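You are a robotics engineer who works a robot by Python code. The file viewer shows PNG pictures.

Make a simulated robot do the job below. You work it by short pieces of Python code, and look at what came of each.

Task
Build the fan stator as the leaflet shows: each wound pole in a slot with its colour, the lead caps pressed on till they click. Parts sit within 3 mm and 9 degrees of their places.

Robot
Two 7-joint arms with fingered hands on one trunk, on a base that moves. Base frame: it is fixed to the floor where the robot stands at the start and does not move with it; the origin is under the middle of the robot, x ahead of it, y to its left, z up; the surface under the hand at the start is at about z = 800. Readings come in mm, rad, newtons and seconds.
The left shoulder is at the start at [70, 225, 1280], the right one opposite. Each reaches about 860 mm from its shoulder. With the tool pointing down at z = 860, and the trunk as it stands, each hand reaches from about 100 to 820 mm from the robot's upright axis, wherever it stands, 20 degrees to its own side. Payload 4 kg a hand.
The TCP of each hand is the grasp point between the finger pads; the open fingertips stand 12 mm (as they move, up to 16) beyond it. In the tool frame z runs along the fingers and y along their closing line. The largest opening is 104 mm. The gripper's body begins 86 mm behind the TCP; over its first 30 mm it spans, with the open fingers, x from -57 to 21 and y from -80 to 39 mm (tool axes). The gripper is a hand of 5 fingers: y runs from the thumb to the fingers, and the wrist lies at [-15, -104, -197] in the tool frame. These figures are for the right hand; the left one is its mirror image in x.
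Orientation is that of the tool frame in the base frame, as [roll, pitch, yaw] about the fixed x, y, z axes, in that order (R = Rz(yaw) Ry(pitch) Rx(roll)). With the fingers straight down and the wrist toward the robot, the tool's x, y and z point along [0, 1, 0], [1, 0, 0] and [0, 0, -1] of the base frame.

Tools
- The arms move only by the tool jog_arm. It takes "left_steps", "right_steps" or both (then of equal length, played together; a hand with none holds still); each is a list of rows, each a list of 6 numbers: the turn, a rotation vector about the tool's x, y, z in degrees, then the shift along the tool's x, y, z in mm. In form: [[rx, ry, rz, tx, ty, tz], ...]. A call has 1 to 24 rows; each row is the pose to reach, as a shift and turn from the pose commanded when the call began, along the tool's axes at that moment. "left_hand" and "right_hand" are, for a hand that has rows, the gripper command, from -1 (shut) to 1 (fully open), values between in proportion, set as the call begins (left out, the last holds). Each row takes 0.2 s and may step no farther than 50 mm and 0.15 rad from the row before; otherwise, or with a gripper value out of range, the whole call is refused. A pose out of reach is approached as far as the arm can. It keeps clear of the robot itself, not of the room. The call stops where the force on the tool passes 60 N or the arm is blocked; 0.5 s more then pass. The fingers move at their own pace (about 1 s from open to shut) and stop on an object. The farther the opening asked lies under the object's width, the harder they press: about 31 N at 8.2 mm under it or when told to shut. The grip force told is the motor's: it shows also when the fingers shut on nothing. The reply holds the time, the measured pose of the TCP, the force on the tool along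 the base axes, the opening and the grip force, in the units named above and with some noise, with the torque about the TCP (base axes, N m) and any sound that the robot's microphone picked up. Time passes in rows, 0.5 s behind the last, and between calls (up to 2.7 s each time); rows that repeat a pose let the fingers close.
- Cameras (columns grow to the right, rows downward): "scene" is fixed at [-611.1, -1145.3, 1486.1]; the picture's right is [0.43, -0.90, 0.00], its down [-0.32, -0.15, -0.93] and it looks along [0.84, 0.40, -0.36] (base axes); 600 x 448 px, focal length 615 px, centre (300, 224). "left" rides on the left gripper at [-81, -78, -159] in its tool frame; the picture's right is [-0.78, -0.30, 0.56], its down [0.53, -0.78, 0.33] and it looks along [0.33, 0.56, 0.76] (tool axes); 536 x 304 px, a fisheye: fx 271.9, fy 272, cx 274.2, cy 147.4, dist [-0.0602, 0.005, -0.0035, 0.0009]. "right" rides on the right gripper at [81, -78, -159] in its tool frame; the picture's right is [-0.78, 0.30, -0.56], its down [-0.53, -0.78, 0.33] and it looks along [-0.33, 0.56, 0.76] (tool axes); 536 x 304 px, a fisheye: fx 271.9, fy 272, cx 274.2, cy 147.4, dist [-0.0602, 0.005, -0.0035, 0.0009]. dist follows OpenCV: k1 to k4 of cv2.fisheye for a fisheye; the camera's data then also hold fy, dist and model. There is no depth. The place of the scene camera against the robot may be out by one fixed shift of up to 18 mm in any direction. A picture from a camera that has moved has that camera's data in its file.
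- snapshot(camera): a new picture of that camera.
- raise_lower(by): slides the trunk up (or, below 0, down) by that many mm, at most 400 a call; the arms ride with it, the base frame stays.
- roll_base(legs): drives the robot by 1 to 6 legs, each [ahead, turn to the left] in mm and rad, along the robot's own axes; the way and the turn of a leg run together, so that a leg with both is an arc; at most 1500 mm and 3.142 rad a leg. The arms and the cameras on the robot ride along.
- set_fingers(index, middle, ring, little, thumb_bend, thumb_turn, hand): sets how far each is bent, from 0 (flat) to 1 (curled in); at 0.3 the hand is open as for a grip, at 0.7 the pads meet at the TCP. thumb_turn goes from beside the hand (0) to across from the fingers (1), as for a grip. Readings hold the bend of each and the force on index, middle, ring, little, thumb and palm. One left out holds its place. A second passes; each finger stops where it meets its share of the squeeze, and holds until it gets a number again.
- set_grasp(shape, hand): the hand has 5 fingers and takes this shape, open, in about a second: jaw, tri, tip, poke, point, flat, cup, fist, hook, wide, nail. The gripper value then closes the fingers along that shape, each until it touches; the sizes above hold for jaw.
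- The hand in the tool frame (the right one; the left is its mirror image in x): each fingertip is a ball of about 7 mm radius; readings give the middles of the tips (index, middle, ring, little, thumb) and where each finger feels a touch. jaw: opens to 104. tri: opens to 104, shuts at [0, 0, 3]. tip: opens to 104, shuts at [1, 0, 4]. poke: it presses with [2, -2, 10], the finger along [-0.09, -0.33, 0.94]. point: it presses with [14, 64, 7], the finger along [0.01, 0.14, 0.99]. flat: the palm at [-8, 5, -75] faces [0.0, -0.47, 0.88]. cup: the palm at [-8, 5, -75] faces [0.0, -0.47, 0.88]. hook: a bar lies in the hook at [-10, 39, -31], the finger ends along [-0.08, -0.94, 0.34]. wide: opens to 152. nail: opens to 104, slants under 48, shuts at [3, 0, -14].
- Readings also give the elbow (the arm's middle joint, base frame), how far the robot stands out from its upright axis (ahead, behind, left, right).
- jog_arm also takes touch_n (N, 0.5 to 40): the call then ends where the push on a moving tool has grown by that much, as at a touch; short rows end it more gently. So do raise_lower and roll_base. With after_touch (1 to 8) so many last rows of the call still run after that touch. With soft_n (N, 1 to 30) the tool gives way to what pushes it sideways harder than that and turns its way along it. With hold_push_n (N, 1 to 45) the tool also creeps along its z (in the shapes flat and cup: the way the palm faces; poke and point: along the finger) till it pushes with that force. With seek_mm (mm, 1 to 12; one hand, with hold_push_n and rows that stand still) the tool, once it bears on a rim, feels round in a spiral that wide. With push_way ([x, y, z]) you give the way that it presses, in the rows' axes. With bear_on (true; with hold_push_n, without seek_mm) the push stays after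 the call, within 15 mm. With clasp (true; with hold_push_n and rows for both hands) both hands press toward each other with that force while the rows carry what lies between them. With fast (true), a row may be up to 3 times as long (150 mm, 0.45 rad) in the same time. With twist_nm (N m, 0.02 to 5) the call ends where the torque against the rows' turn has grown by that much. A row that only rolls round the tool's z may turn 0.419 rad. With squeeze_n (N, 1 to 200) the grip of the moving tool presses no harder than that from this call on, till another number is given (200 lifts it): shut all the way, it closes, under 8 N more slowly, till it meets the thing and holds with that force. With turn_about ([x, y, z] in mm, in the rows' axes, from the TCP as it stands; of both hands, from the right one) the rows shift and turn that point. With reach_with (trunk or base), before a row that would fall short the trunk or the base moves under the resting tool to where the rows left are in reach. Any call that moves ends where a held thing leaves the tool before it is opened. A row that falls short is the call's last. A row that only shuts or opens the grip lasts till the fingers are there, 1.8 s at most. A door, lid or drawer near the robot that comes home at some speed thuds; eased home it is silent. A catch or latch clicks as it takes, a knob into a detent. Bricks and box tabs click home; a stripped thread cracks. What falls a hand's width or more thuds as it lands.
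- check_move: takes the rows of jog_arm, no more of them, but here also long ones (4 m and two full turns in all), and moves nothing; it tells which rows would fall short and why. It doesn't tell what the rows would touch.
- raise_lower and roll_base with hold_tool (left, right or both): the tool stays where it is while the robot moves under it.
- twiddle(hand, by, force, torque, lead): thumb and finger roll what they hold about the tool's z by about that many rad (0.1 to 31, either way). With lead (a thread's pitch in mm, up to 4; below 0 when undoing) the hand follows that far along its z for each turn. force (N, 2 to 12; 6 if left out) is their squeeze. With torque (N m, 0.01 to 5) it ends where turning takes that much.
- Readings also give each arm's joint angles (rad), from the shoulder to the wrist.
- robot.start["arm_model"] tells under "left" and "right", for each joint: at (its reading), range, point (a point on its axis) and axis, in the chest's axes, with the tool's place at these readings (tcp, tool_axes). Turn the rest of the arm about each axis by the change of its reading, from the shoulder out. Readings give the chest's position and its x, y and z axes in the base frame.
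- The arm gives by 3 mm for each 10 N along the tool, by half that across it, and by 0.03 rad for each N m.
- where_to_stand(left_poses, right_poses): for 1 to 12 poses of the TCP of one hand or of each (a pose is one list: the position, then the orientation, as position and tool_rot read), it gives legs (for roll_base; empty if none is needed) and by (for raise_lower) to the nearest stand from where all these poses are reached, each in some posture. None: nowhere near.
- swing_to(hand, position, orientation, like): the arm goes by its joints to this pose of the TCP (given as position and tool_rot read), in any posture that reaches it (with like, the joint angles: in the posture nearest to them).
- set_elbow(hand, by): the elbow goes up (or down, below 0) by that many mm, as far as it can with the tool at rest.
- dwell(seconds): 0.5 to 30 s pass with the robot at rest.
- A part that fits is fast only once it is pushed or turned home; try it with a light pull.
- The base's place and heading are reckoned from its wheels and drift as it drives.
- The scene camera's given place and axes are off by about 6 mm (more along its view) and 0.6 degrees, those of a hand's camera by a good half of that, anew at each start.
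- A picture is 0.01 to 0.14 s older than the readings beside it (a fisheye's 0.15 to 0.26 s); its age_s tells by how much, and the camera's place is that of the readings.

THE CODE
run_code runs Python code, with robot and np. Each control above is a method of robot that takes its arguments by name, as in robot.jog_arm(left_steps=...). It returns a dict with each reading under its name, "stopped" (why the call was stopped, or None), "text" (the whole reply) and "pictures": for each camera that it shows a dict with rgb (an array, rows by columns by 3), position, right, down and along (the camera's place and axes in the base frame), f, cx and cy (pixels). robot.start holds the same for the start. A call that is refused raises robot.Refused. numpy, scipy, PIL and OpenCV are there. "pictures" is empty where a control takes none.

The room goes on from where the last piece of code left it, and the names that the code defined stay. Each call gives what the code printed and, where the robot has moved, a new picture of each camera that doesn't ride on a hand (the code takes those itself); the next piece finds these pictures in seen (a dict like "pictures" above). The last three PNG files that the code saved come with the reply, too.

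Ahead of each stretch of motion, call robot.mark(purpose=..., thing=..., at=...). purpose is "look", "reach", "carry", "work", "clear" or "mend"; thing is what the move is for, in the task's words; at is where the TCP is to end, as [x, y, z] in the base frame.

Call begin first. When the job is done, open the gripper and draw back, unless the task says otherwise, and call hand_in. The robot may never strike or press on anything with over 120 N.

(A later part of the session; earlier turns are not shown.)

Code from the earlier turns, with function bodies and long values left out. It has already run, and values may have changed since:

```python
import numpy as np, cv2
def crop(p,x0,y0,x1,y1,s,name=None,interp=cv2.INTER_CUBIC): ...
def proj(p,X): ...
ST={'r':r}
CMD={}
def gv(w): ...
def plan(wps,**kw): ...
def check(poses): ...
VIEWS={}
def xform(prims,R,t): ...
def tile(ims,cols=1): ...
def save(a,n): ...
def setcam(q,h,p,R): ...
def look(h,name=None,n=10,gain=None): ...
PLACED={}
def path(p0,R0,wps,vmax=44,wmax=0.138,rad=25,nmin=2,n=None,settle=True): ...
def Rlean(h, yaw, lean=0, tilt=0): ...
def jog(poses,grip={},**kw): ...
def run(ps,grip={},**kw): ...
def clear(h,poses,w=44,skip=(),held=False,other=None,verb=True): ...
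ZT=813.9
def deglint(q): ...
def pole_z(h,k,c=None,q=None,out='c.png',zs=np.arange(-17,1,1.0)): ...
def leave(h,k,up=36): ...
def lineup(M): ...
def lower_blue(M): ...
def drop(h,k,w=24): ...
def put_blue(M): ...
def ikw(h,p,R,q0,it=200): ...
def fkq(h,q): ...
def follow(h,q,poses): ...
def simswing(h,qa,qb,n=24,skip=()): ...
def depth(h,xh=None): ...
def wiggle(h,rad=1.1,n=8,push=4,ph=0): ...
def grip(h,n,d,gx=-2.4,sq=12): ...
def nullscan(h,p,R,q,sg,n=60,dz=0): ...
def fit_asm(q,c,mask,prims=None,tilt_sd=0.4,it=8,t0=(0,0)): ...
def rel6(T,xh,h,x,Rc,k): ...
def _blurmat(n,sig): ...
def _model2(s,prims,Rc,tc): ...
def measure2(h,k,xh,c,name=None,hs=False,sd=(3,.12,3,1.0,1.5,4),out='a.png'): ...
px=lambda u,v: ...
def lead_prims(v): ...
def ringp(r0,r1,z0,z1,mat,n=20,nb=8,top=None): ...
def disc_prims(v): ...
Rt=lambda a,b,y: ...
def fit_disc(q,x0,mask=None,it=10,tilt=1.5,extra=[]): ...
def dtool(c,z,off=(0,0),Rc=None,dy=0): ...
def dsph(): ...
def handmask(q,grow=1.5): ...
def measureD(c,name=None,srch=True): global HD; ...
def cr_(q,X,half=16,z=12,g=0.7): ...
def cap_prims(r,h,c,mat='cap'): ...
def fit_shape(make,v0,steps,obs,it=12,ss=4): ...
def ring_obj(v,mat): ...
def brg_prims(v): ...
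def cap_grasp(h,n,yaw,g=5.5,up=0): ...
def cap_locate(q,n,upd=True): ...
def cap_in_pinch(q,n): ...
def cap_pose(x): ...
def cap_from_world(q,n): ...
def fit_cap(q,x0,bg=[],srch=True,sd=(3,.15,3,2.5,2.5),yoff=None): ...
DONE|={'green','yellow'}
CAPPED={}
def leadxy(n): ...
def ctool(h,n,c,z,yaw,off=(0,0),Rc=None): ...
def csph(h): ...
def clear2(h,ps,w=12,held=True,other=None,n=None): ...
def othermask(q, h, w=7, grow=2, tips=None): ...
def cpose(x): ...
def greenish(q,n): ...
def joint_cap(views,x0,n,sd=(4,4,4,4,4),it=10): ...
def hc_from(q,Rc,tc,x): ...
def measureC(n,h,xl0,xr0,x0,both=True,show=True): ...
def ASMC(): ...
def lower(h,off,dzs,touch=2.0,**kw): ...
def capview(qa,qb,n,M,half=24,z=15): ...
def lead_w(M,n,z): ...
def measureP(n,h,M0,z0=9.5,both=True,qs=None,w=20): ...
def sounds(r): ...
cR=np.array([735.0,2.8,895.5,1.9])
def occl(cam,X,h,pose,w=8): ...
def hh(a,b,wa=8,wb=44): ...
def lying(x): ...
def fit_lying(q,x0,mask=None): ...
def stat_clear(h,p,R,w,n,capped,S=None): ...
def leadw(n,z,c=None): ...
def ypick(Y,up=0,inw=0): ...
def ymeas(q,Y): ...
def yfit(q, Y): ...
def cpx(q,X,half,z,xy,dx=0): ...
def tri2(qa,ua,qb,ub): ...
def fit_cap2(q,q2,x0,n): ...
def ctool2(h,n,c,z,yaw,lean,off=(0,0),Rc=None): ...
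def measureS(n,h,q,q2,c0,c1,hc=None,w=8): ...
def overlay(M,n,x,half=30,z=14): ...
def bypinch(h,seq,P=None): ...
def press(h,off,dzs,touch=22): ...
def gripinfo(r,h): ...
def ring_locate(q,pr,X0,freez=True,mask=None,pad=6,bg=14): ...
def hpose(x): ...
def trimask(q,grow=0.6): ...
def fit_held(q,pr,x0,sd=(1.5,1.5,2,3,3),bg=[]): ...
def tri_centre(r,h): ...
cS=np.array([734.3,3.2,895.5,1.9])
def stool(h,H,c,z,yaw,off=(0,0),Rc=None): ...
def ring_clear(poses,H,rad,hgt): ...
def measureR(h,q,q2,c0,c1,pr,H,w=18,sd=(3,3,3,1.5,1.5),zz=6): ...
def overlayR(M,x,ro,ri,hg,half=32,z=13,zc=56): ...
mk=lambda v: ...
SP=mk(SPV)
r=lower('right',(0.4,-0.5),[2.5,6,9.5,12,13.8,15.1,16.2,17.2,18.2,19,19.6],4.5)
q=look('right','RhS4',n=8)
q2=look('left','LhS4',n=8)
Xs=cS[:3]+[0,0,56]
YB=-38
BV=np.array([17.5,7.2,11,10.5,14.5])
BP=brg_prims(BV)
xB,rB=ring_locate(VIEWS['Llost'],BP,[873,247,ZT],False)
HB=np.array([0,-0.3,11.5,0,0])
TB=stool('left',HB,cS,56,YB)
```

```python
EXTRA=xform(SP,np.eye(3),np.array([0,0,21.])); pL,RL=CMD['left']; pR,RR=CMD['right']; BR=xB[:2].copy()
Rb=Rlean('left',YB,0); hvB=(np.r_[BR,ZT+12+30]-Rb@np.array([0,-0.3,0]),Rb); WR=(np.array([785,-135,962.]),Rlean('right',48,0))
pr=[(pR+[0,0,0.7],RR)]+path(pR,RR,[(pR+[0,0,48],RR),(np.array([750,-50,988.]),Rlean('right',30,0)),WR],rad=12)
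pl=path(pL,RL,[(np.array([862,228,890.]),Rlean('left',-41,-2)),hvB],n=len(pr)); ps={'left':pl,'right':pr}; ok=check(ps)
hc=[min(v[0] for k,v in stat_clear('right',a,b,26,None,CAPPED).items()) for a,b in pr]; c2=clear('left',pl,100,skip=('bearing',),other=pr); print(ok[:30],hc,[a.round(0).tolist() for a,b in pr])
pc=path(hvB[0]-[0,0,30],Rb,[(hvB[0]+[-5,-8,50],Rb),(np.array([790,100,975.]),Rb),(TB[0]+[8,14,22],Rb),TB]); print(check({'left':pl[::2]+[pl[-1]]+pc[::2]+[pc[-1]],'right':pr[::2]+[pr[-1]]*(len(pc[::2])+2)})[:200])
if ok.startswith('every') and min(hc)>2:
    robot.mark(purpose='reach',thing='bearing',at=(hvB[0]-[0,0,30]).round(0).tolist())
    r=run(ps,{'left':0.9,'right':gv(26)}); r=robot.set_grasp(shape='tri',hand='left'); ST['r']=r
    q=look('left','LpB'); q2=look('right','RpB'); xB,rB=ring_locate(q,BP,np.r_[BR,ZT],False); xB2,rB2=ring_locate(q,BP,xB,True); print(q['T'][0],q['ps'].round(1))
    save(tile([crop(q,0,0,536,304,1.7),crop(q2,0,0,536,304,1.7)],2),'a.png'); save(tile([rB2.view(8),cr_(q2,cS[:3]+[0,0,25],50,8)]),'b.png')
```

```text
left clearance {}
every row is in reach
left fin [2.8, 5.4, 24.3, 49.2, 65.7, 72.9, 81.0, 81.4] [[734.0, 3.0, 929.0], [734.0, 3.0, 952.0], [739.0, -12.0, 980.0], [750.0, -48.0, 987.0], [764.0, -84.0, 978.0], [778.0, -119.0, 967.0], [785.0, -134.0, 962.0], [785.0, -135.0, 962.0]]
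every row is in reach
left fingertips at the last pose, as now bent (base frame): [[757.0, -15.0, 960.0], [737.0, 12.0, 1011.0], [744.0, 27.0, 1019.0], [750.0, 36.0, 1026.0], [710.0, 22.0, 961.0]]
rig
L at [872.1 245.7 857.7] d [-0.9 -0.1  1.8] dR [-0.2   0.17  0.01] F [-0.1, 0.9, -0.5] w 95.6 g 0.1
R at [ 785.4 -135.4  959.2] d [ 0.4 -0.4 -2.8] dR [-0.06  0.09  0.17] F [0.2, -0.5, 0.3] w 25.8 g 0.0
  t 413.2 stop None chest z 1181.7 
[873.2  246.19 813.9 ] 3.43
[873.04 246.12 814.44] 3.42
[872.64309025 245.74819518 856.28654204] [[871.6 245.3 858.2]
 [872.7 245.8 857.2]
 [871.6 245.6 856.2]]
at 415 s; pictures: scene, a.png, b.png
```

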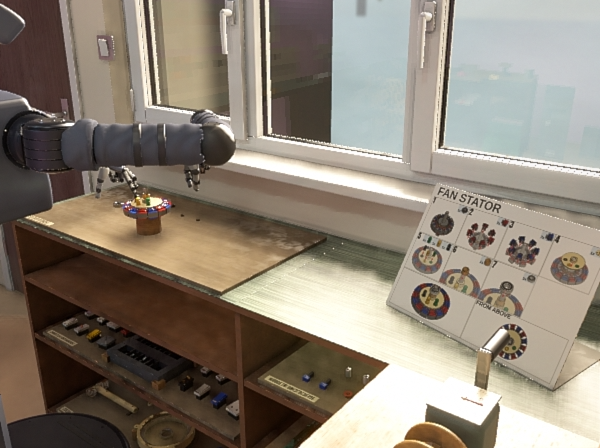

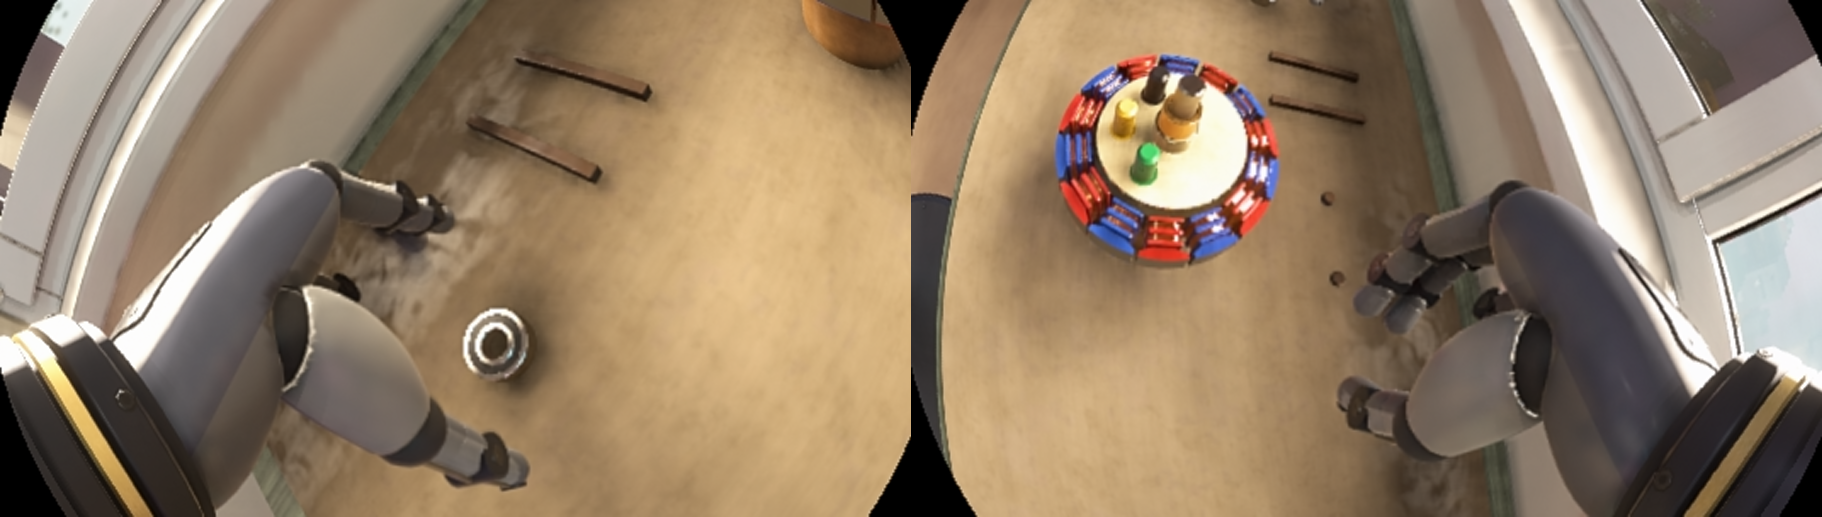

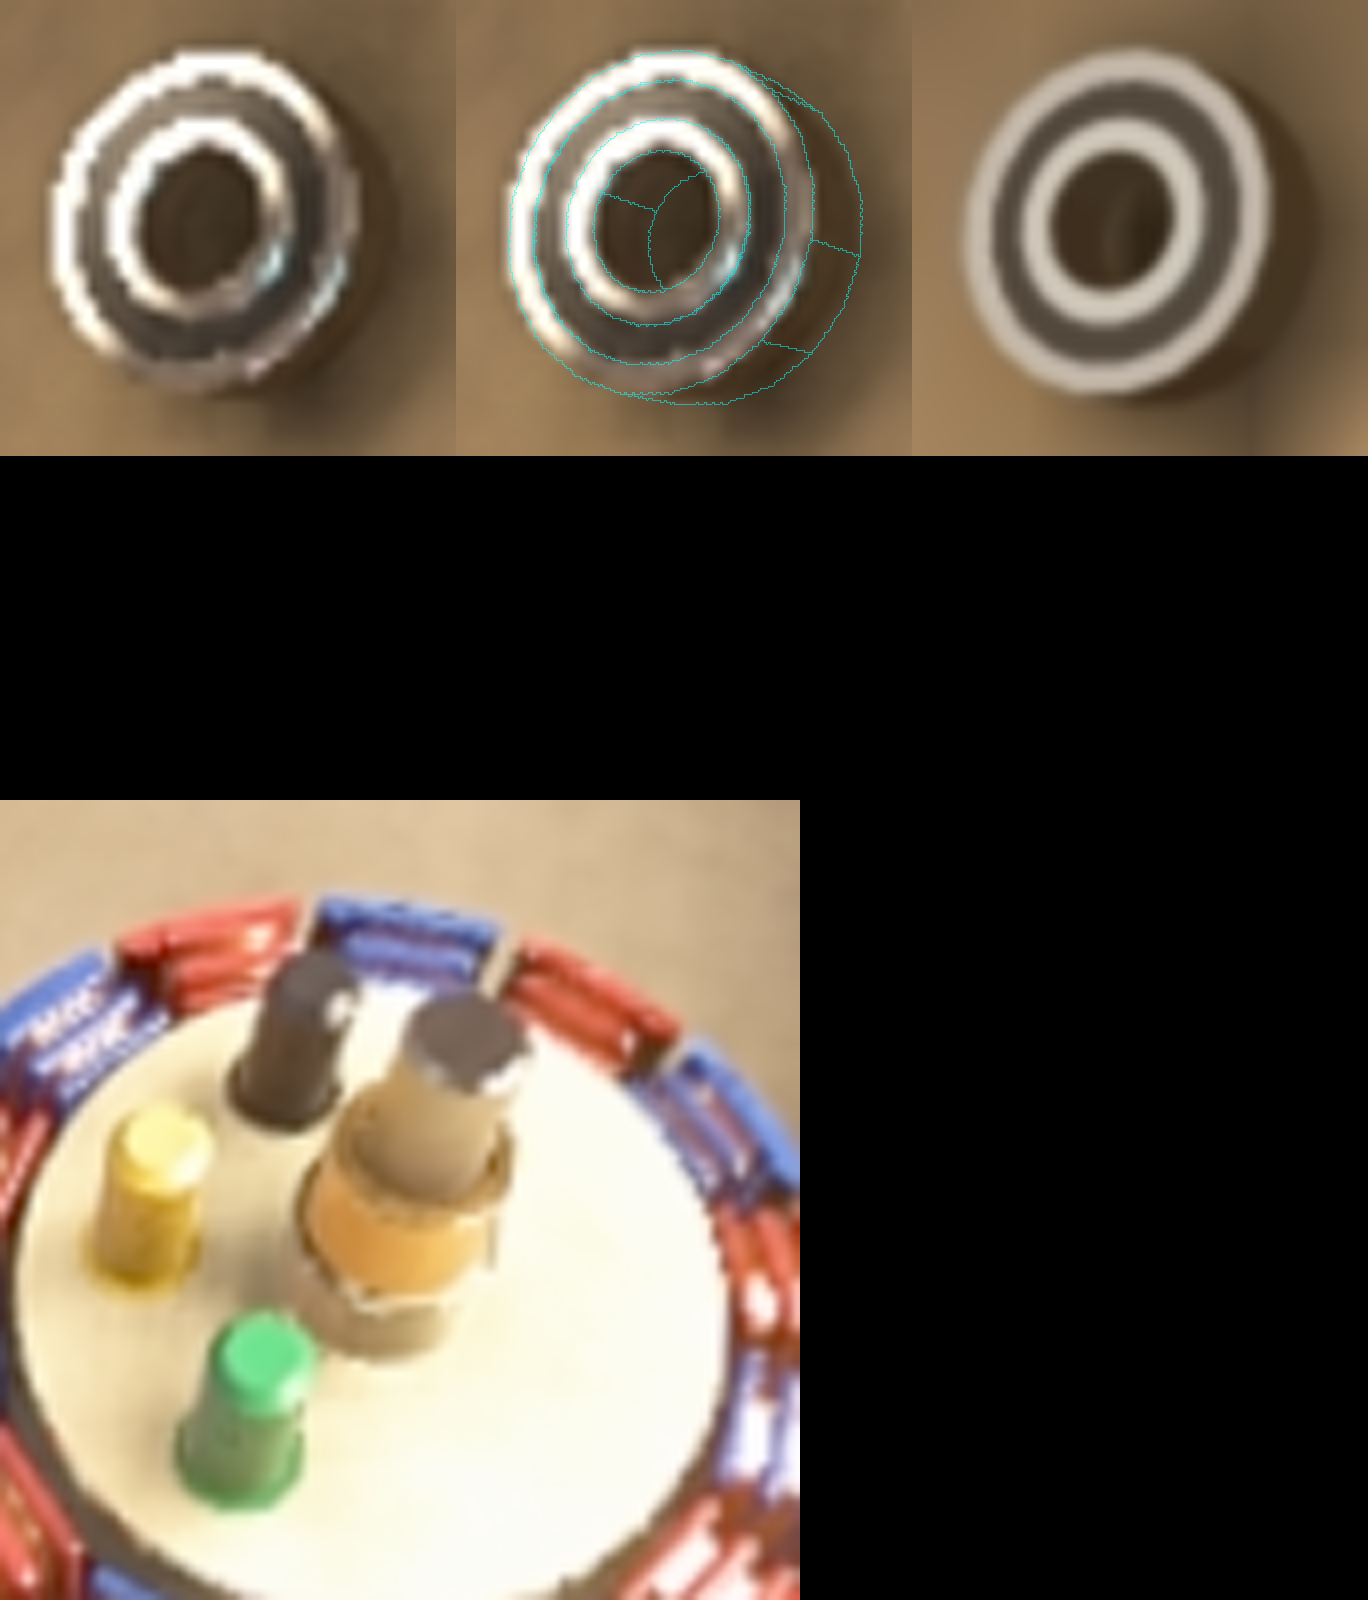

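```python
p,R=CMD['left']; tgt=np.r_[873.1,246.1,ZT+16.0]-Rb@np.array([0,-0.3,0]); ps=plan({'left':[(tgt,Rb)]},n=4,settle=False)
r=jog(ps,{'left':gv(48)}); r=lower('left',(0,0),[1.2,2.2,3.1,3.9,4.6,5.3,6,6.6],1.6); print(r['left_fingertips'])
q=look('left','LgB'); p,R=q['T']; xB2,rB2=ring_locate(q,BP,np.r_[873.1,246.1,ZT],True); print('foot in tool',(R.T@(xB2-p)).round(1),p[2]-ZT)
save(tile([rB2.view(7),cr_(q,xB2,48,8)]),'a.png')
```

```text
L at [874.4 245.7 830.5] d [ 1.1 -0.2  0.6] dR [ 0.   -0.35 -0.02] F [0.5, 0.3, -0.1] w 48.3 g 0.1
  t 418.4 stop None chest z 1181.7 
L at [874.3 246.2 824.9] d [0.9 0.3 1.6] dR [ 0.01 -0.33 -0.08] F [-0.1, -0.7, 0.0] w 48.7 g 0.1
  t 420.2 stop None chest z 1181.7 
  went [ 0.   0.  -6.6] [0.0, 0.0, 0.0, 0.0, 0.1, 0.0] None
[[-7.5, 30.7, 4.3], [8.1, 31.2, 3.8], [25.3, -7.8, -55.2], [35.6, -7.9, -61.2], [0.6, -32.9, 2.8]]
[872.62 245.15 814.04] 3.32
foot in tool [-1.3 -0.2  9.6] 9.7621328560665
at 420 s; pictures: scene, a.png
```

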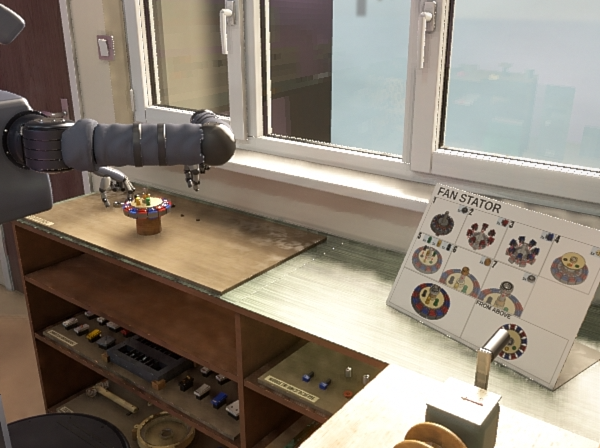

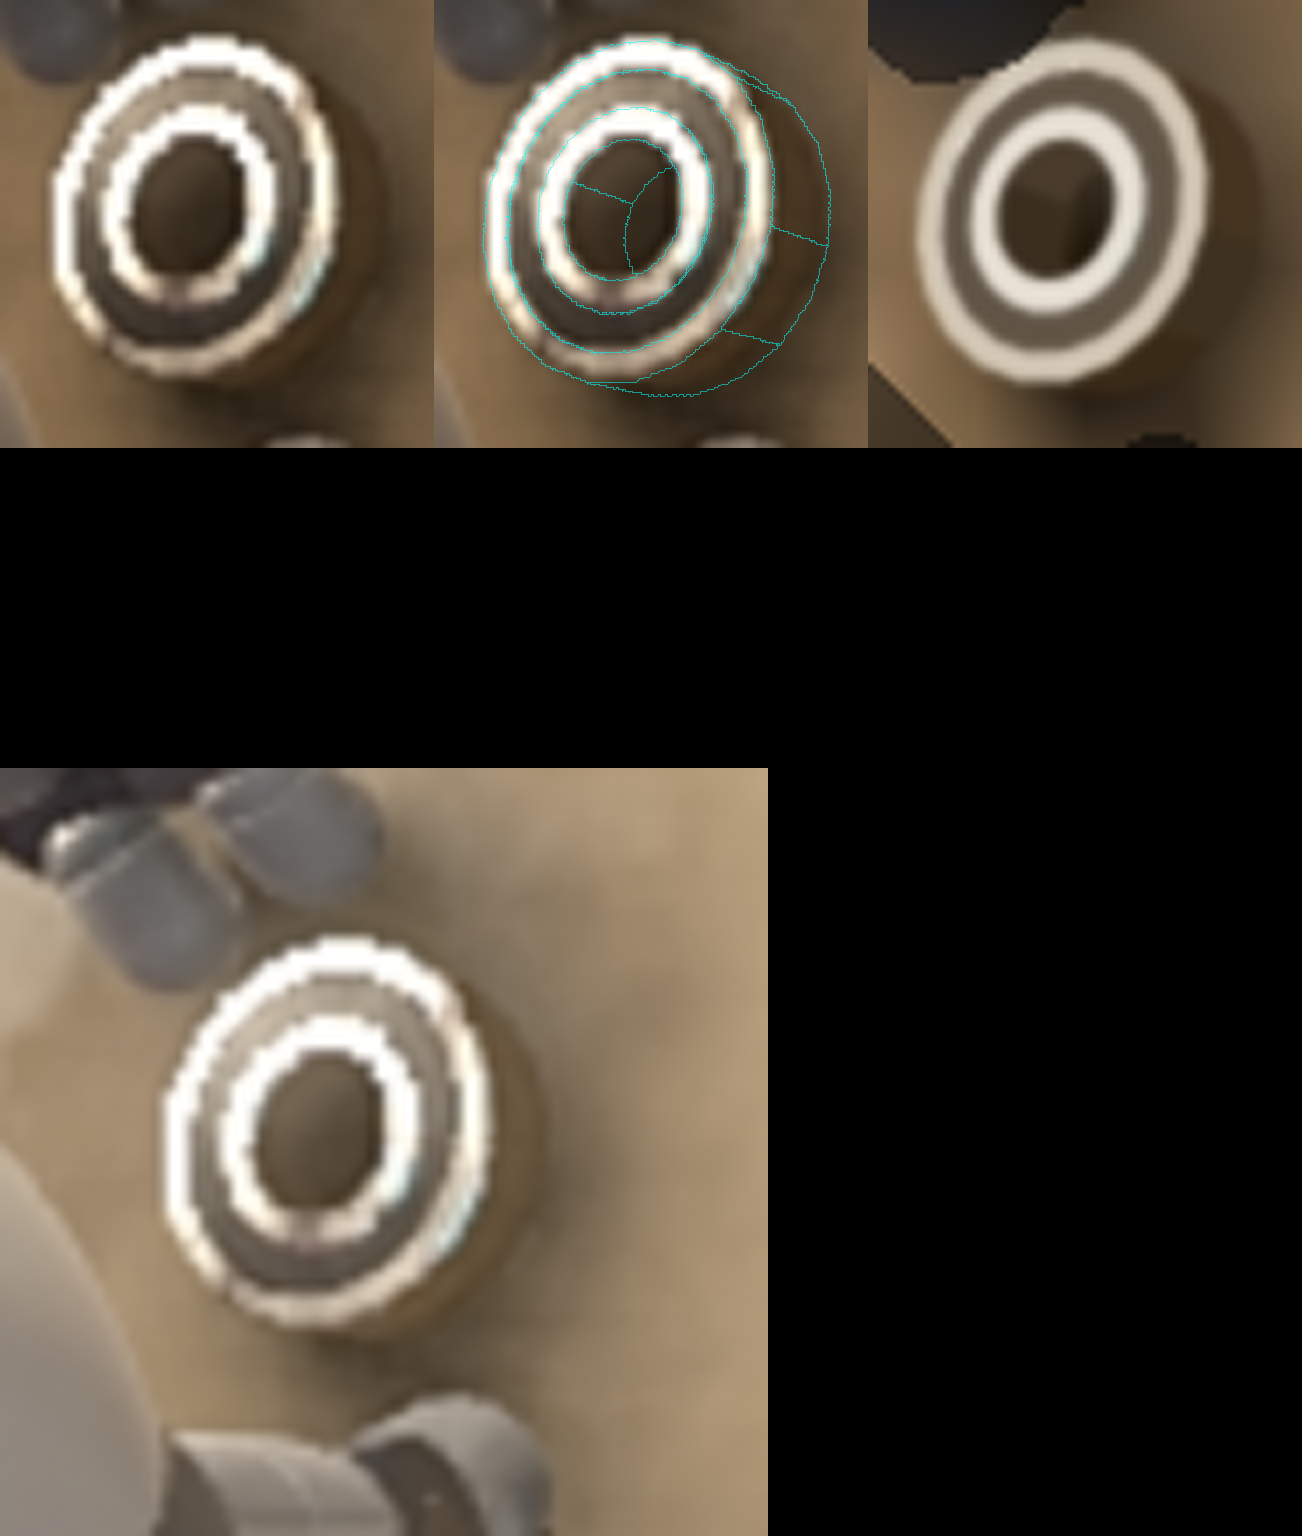

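```python
o_=Rb@np.array([-0.9,0,0]); r=lower('left',o_[:2],[0.7,1.4,2.0,2.6,3.1],1.5)
p,R=CMD['left']; r=jog({'left':[(p,R)]},{'left':-1},squeeze_n=13); print(r['left_fingertips'],r['left_finger forces'],r.get('left_touch'),tri_centre(r,'left'))
q=look('left','LgB2',n=8); p,R=q['T']; print(p[2]-ZT)
HB,roi=fit_held(q,BP,[0,-0.3,p[2]-ZT,0,0]); save(roi.view(8),'a.png')
```

```text
L at [873.2 246.4 824.4] d [0.3 1.1 3.9] dR [ 0.05 -0.07  0.01] F [-0.5, -0.2, 0.2] w 48.7 g 0.1
  t 421.4 stop stopped in row 4 (left hand): the force on the tool changed by as much as was asked; the commanded pose now li chest z 1181.7 
  went [-0.3  0.4  0.8] [0.0, 0.0, 0.1, 0.1, 0.7, 0.0] [None, None, None, None, [-4.0, -36.6, 11.8]]
L at [873.1 246.4 824.5] d [-0.2  0.   0.1] dR [0.   0.08 0.03] F [-0.47, 0.46, 1.21] w 38.1 g 0.1
  t 422.1 stop None chest z 1181.7 
[[-8.7, 23.6, 4.6], [9.1, 24.5, 4.0], [25.3, -7.8, -55.2], [35.6, -7.9, -61.2], [-0.1, -27.8, 3.0]] [0.1, 0.1, 0.1, 0.0, 1.5, 0.1] [None, None, None, None, [-3.6, -31.0, 12.2]] (array([ 1.472511  , -1.11743979]), np.float64(26.728857252296866))
10.48320039897078
held [ 0.24  0.11 10.48 -1.23 -0.02] 3.36
at 422 s; pictures: scene, a.png
```

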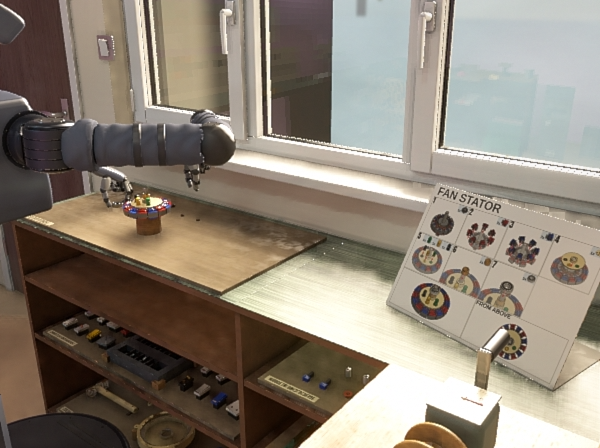

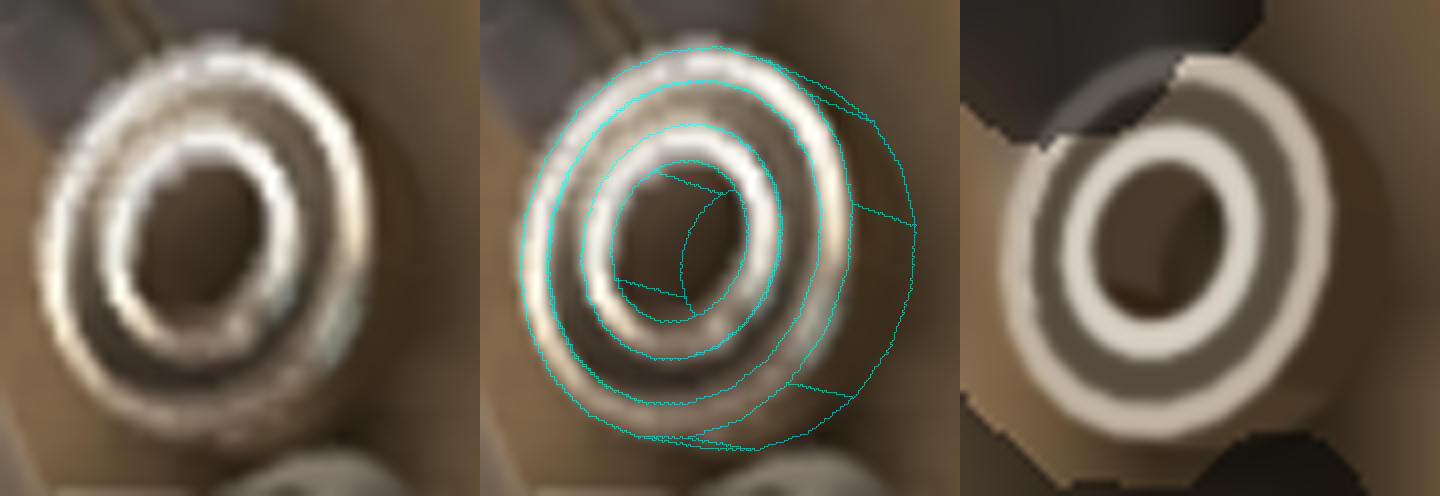

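```python
p,R=CMD['left']; r=jog({'left':[(p,R)]*2}); print(r['left_fingertips'],r['left_finger forces'],r.get('left_touch'),tri_centre(r,'left'))
q=look('left','LgB3',n=8); p,R=q['T']
HB,roi=fit_held(q,BP,[0,-0.3,11.3,0,0]); save(tile([roi.view(8),cr_(q,p+R@[0,0,6],44,9)]),'a.png')
```

```text
L at [873.  246.2 825. ] d [-0.1 -0.3  0.7] dR [ 0.01  0.15 -0.02] F [-0.8, 0.46, 1.98] w 26.2 g 13.3
  t 423.3 stop None chest z 1181.7 
[[-8.9, 18.8, 3.8], [8.5, 19.6, 3.9], [24.7, -6.9, -60.0], [36.6, -7.0, -65.2], [0.5, -23.6, 2.3]] [5.6, 5.9, 0.0, 0.0, 12.1, 0.1] [[-6.8, 13.6, 3.5], [7.2, 15.8, 3.9], None, None, [-0.3, -18.4, 4.3]] (array([ 0.7427222 , -1.30420781]), np.float64(22.297113338816278))
held [ 0.59 -1.98 11.58 -3.8   0.48] 3.47
at 423 s; pictures: scene, a.png
```

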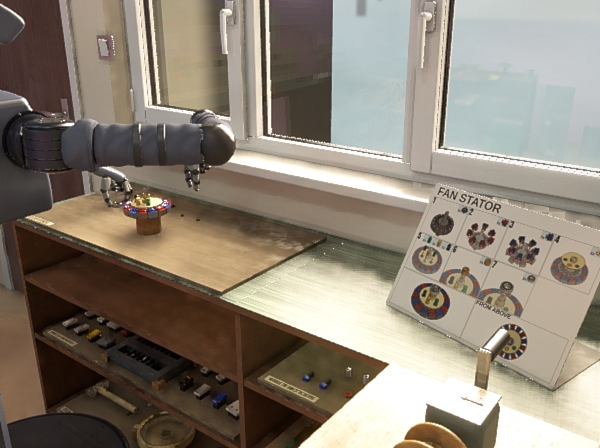

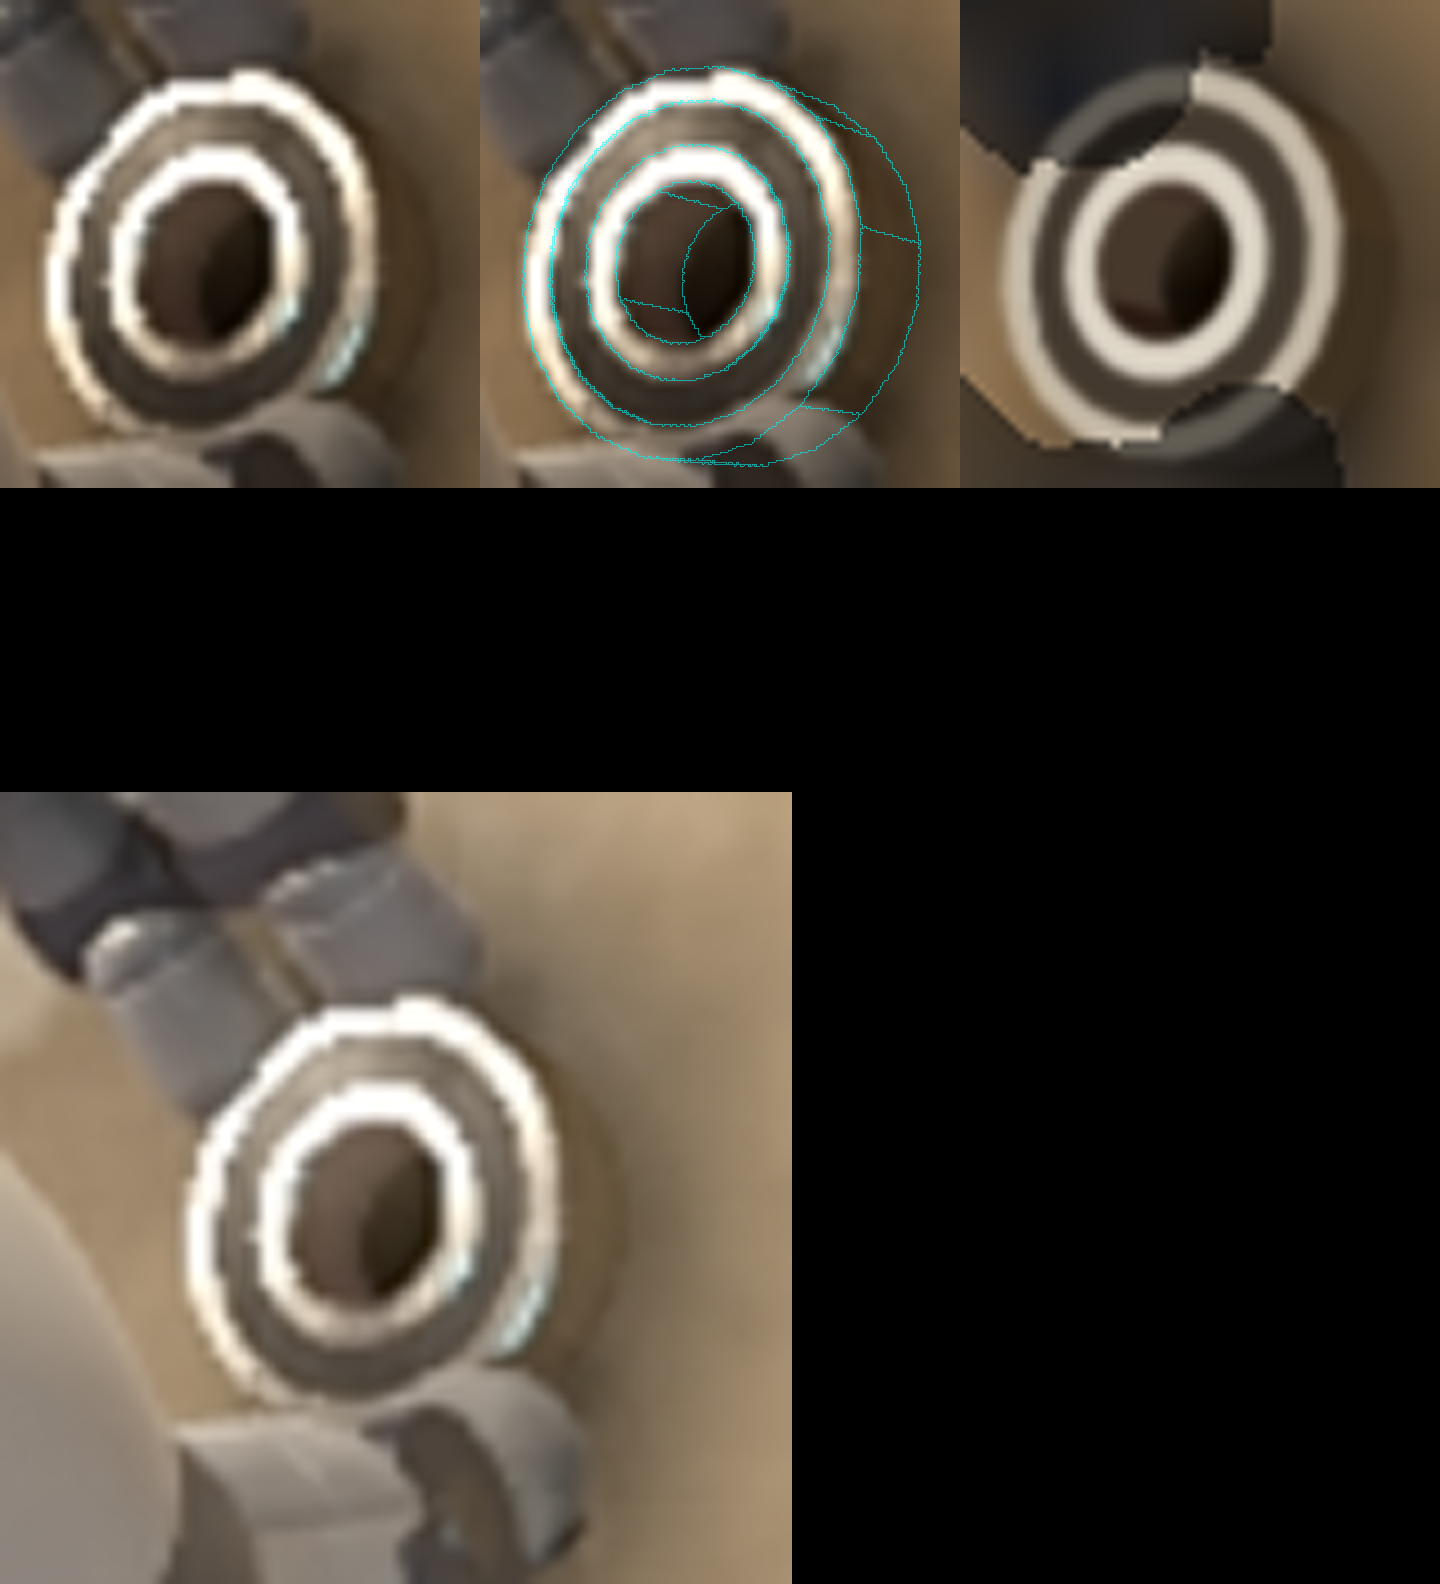

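```python
robot.mark(purpose='carry',thing='bearing',at=stool('left',HB,cS,35,YB)[0].round(0).tolist()); DONE.add('bearing')
p,R=CMD['left']; r=jog({'left':[(p+[0,0,5],R),(p+[-1,-2,14],R),(p+[-2,-4,20],R)]}); print(r['left_fingertips'],r['left_finger forces'],r.get('left_touch'),tri_centre(r,'left'))
q=look('left','LgB4',n=8); p,R=q['T']
HB,roi=fit_held(q,BP,HB,sd=(1.5,1.5,2,6,6)); save(tile([roi.view(8),cr_(q,p+R@[0,0,6],44,9)]),'a.png')
```

```text
L at [871.1 242.2 843.3] d [ 0.2 -0.3 -1.2] dR [ 0.   -0.03 -0.05] F [0.0, -0.1, 0.2] w 26.2 g 13.2
  t 424.3 stop None chest z 1181.7 
[[-8.6, 19.3, 3.8], [8.5, 19.6, 3.9], [25.1, -4.8, -66.0], [37.4, -5.4, -70.3], [-1.5, -24.5, 3.7]] [6.7, 6.2, 0.0, 0.0, 12.2, 0.0] [[-7.1, 14.0, 4.5], [6.8, 15.4, 3.4], None, None, [0.1, -17.7, 3.3]] (array([ 0.32156608, -1.72926669]), np.float64(22.84347606387308))
held [ 0.75 -2.07 11.71 -3.51  1.08] 3.64
at 424 s; pictures: scene, a.png
```

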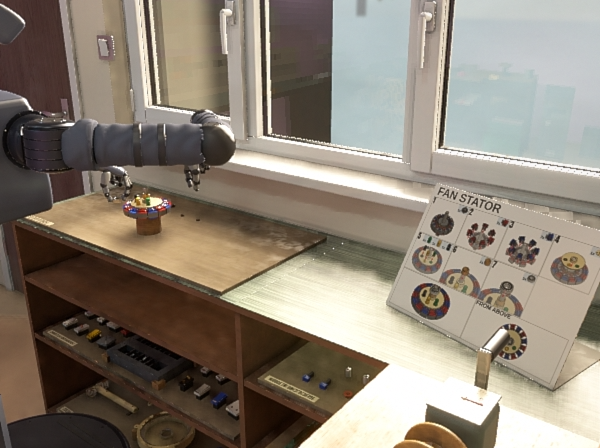

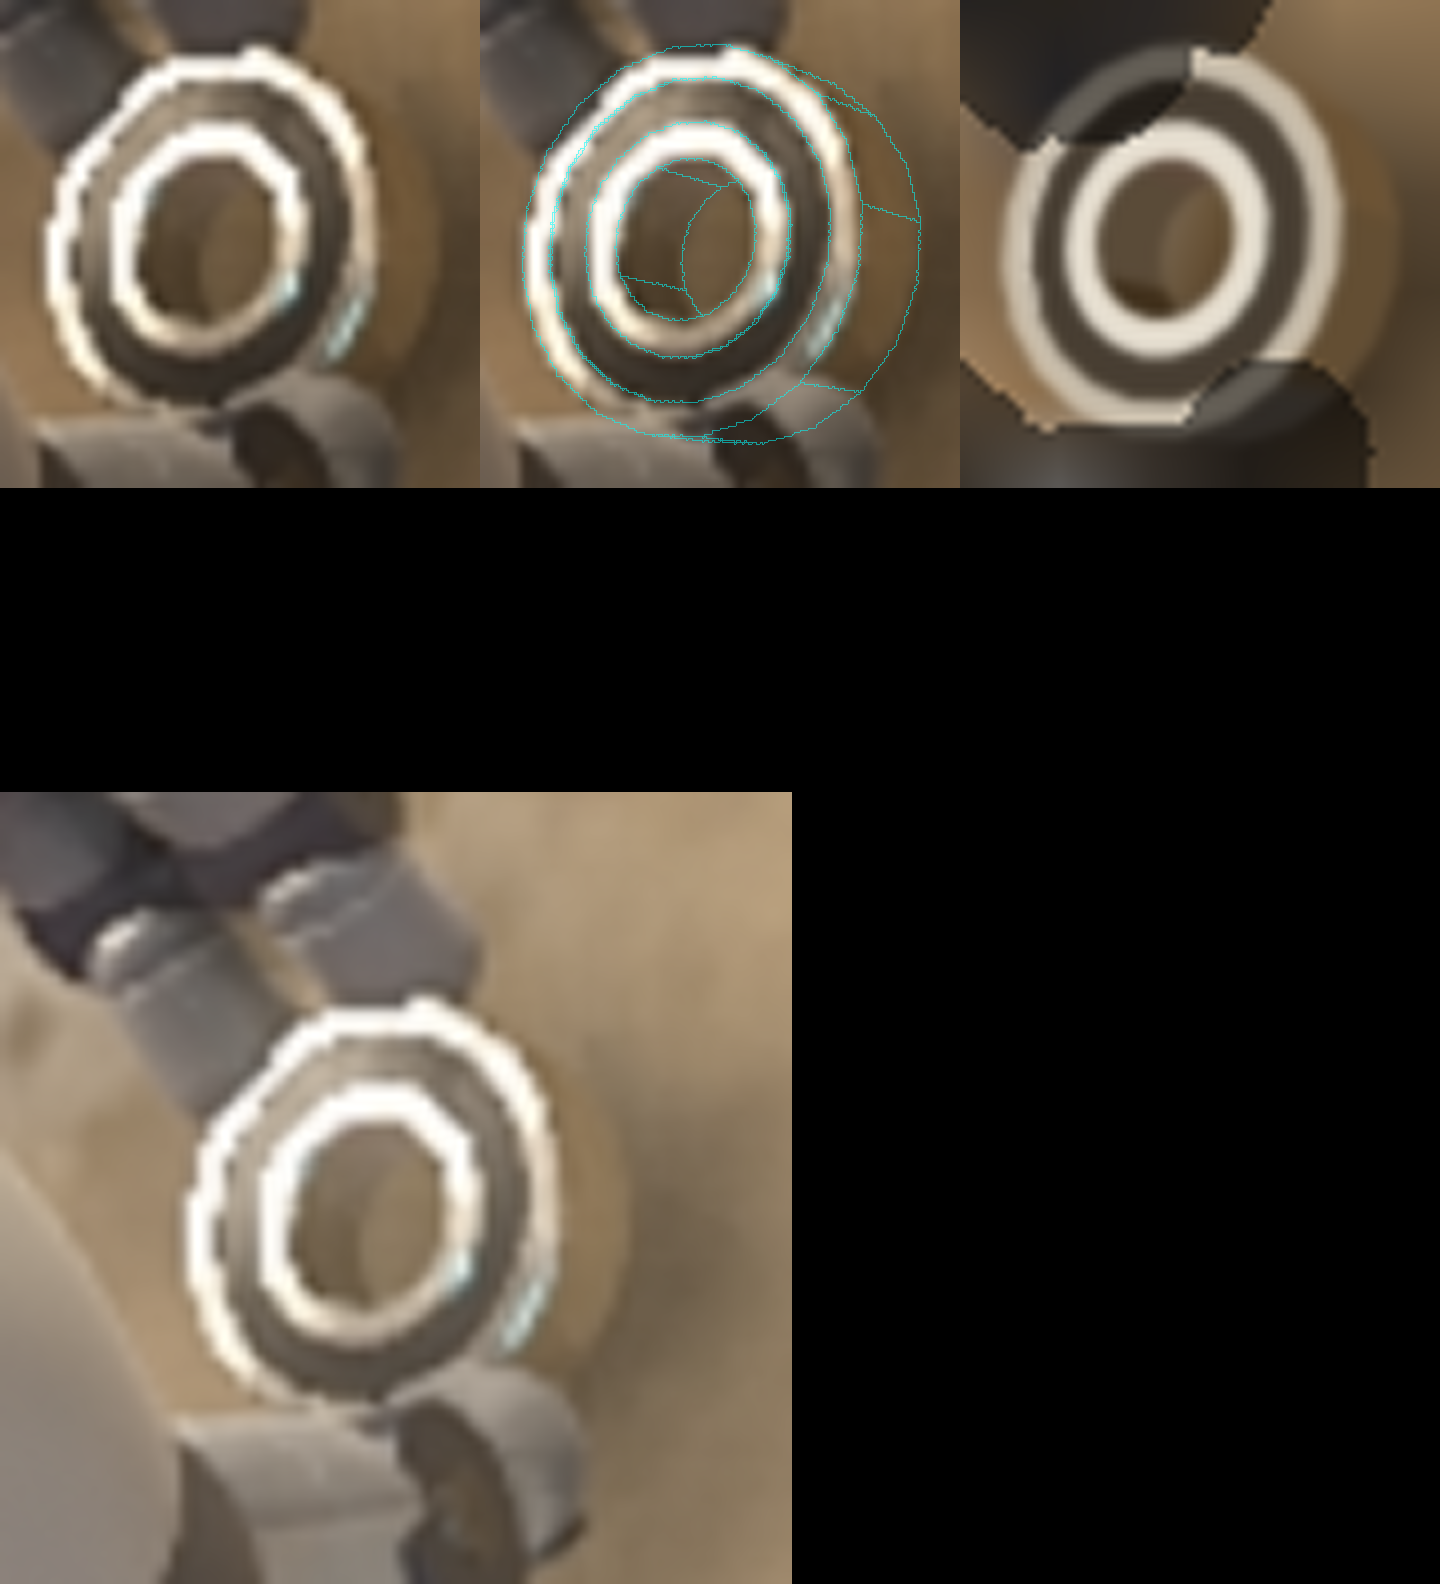

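```python
HB=np.array([0.6,-1.9,11.7,-2.5,0.6]); p,R=CMD['left']; cB=np.array([733.8,3.2,894.8,1.8]); hv=stool('left',HB,cB,59.5,YB)
pl=path(p,R,[(np.array([850,205,915.]),R),(np.array([785,90,982.]),hv[1]),(hv[0]+[7,12,17],hv[1]),hv]); ps={'left':pl}; ok=check(ps)
hc=[min(v[0] for v in stat_clear('left',a,b,30,None,CAPPED).values()) for a,b in pl]; rc=ring_clear(pl,HB,17.5,11); oth=min(hh(CMD['right'],a,26,30) for a in pl); c2=clear('left',pl,30,skip=('shaft','core','lead')+tuple(PLACED),verb=False); print(ok[:30],hc,rc,oth,c2['sill'])
T=stool('left',HB,cB,34,YB); print(stat_clear('left',*T,28,None,CAPPED),stat_clear('left',*T,42,None,CAPPED))
if ok.startswith('every') and min(rc)>4 and oth>25:
    r=run(ps); print(r['left_fingertips'],r['left_finger forces'])
    q=look('left','LhB',n=8); q2=look('right','RhB',n=8)
    M=measureR('left',q,q2,cB,cR,BP,HB,w=27,sd=(3,3,3,1.5,1.5),zz=6); save(overlayR(M,M['x'],17.5,7.2,11,half=38,z=11),'b.png')
```

```text
every row is in reach
left fin [161.4, 157.6, 132.6, 101.0, 78.4, 69.5, 48.3, 22.0, 13.2, 13.0] [np.float64(177.9), np.float64(155.6), np.float64(124.7), np.float64(91.4), np.float64(69.3), np.float64(65.6), np.float64(36.1), np.float64(15.8), np.float64(5.2), np.float64(4.8)] 65.67011848106789 (135.9, 0, 13)
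{'shaft': (5.9, 15), 'hub': (14.5, 0), 'disc': (25.3, 0), 'black': (11.3, 15), 'yellow': (9.2, 15), 'green': (24.5, 15)} {'shaft': (12.9, 15), 'hub': (18.0, 0), 'disc': (25.0, 0), 'black': (11.1, 15), 'yellow': (8.6, 15), 'green': (28.5, 15)}
L at [734.9  -0.8 963.3] d [-0.5 -2.1 -2.6] dR [-0.12  0.19  0.17] F [0.0, 0.1, -0.9] w 26.1 g 13.0
  t 426.6 stop None chest z 1182.1 
[[-8.6, 19.3, 3.8], [8.5, 19.6, 3.9], [25.1, -4.8, -66.0], [37.4, -5.4, -70.3], [0.0, -23.3, 3.1]] [6.6, 6.6, 0.0, 0.0, 12.3, 0.0]
own core [734.54   5.56 897.12   1.61   0.02   0.31] 1.46 by stored grip [-1.32 -2.96 56.29 -0.13 -0.18]
other core [733.76   1.88 898.9    1.8   -0.03  -0.04] 1.46
foot in core frame [-1.48 -2.72 56.36  0.95  0.37] 3.27
at 427 s; pictures: scene, a.png, b.png
```

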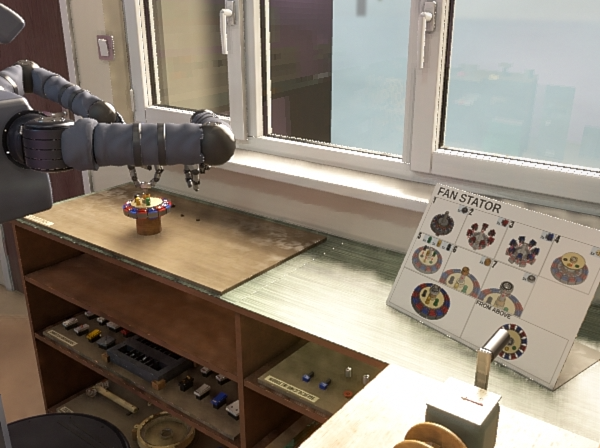

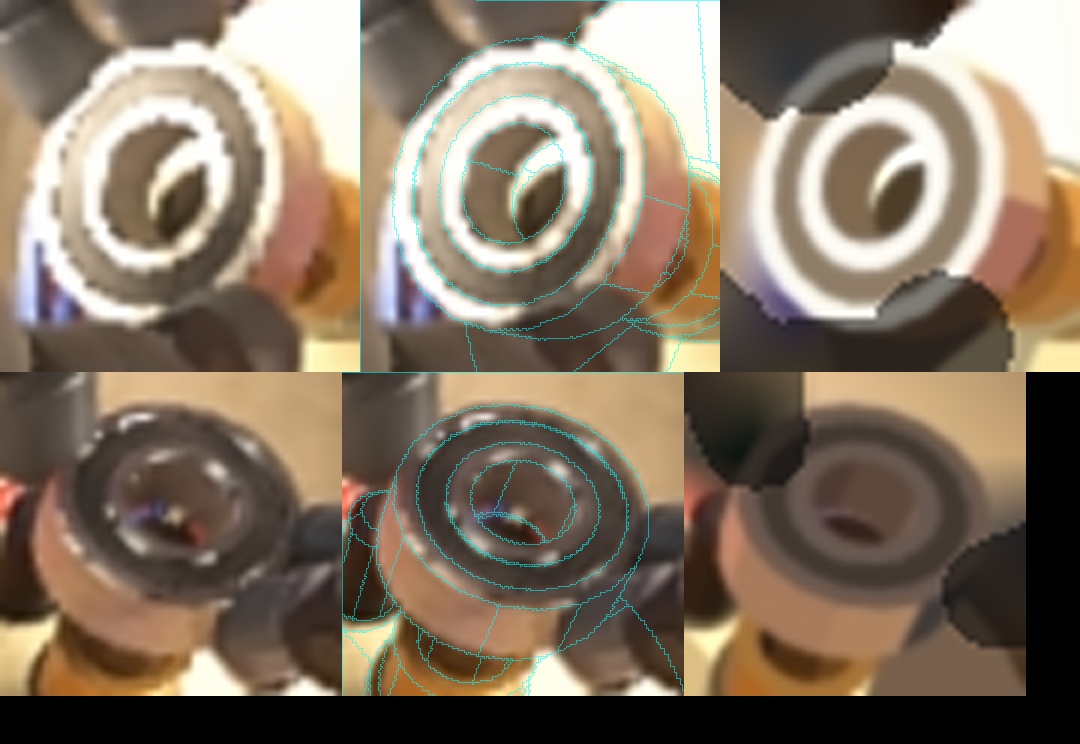

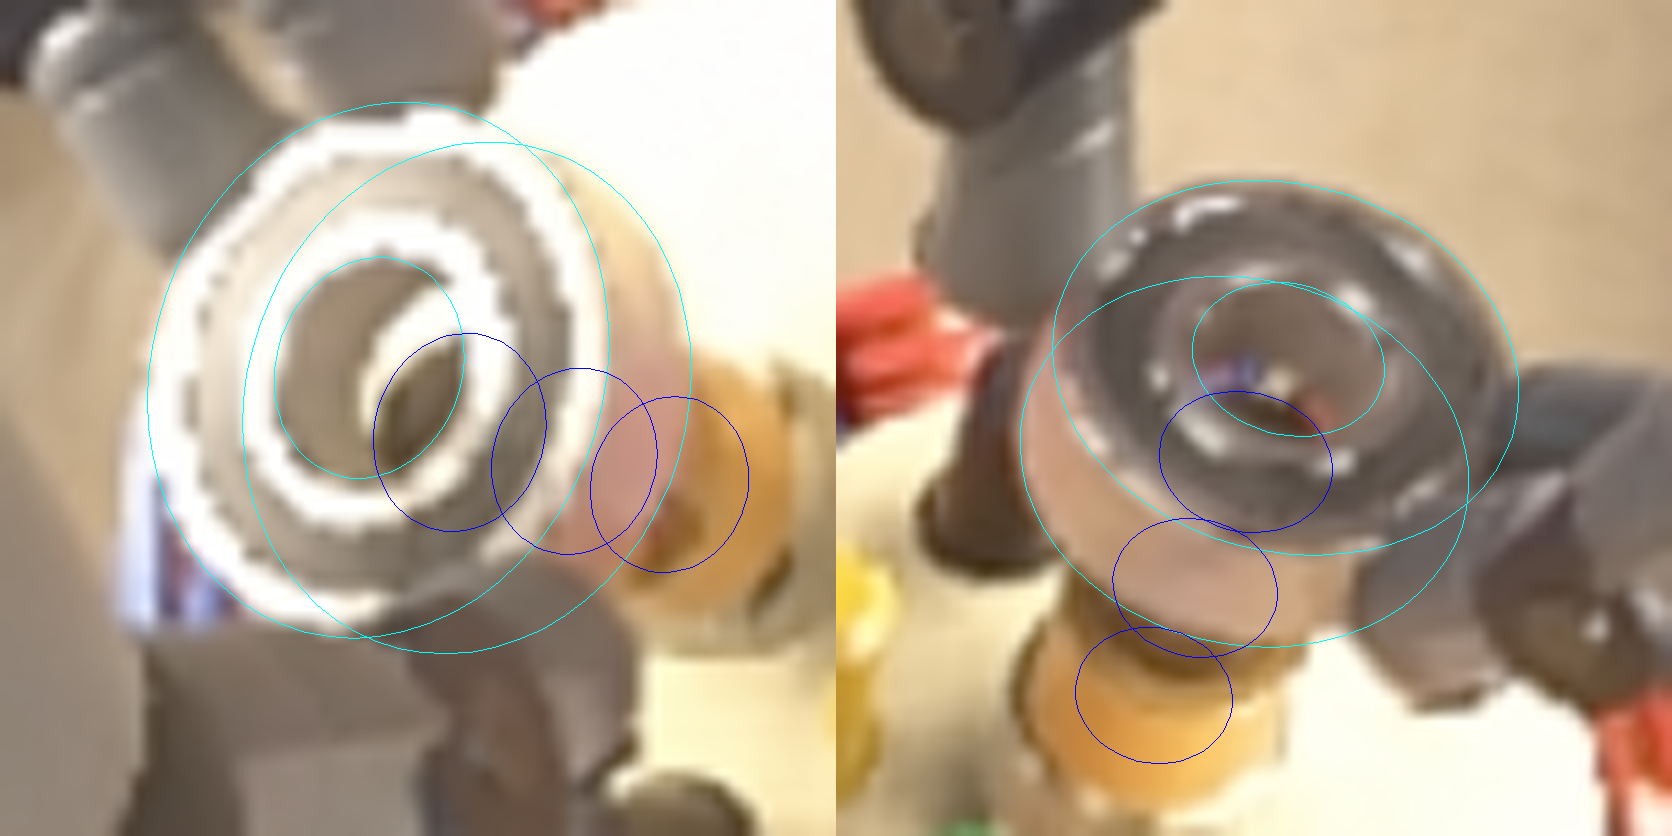

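```python
p,R=CMD['left']; t_=p+[1.4,2.6,-1.0]
r=jog({'left':[(p+[1.1,2.0,-0.3],R),(t_,R)]},touch_n=2.5)
q=look('left','LhB2',n=8); q2=look('right','RhB2',n=8)
M=measureR('left',q,q2,M['xa'],M['xb'],BP,HB,w=27,sd=(3,3,3,1.5,1.5),zz=6); save(overlayR(M,M['x'],17.5,7.2,11,half=38,z=11),'b.png')
```

```text
L at [735.8   1.4 964.1] d [-0.8 -1.9  0. ] dR [-0.04  0.04 -0.02] F [-0.3, -0.4, 0.6] w 26.1 g 12.1
  t 427.4 stop None chest z 1182.1 
own core [734.21   5.09 896.4    1.57  -0.32   0.01] 1.47 by stored grip [ 0.56 -0.73 55.94  0.19  0.13]
other core [733.62   1.54 898.64   1.78  -0.18   0.04] 1.4
foot in core frame [-0.13 -0.34 56.95  1.14  1.74] 3.3
at 427 s; pictures: scene, a.png, b.png
```

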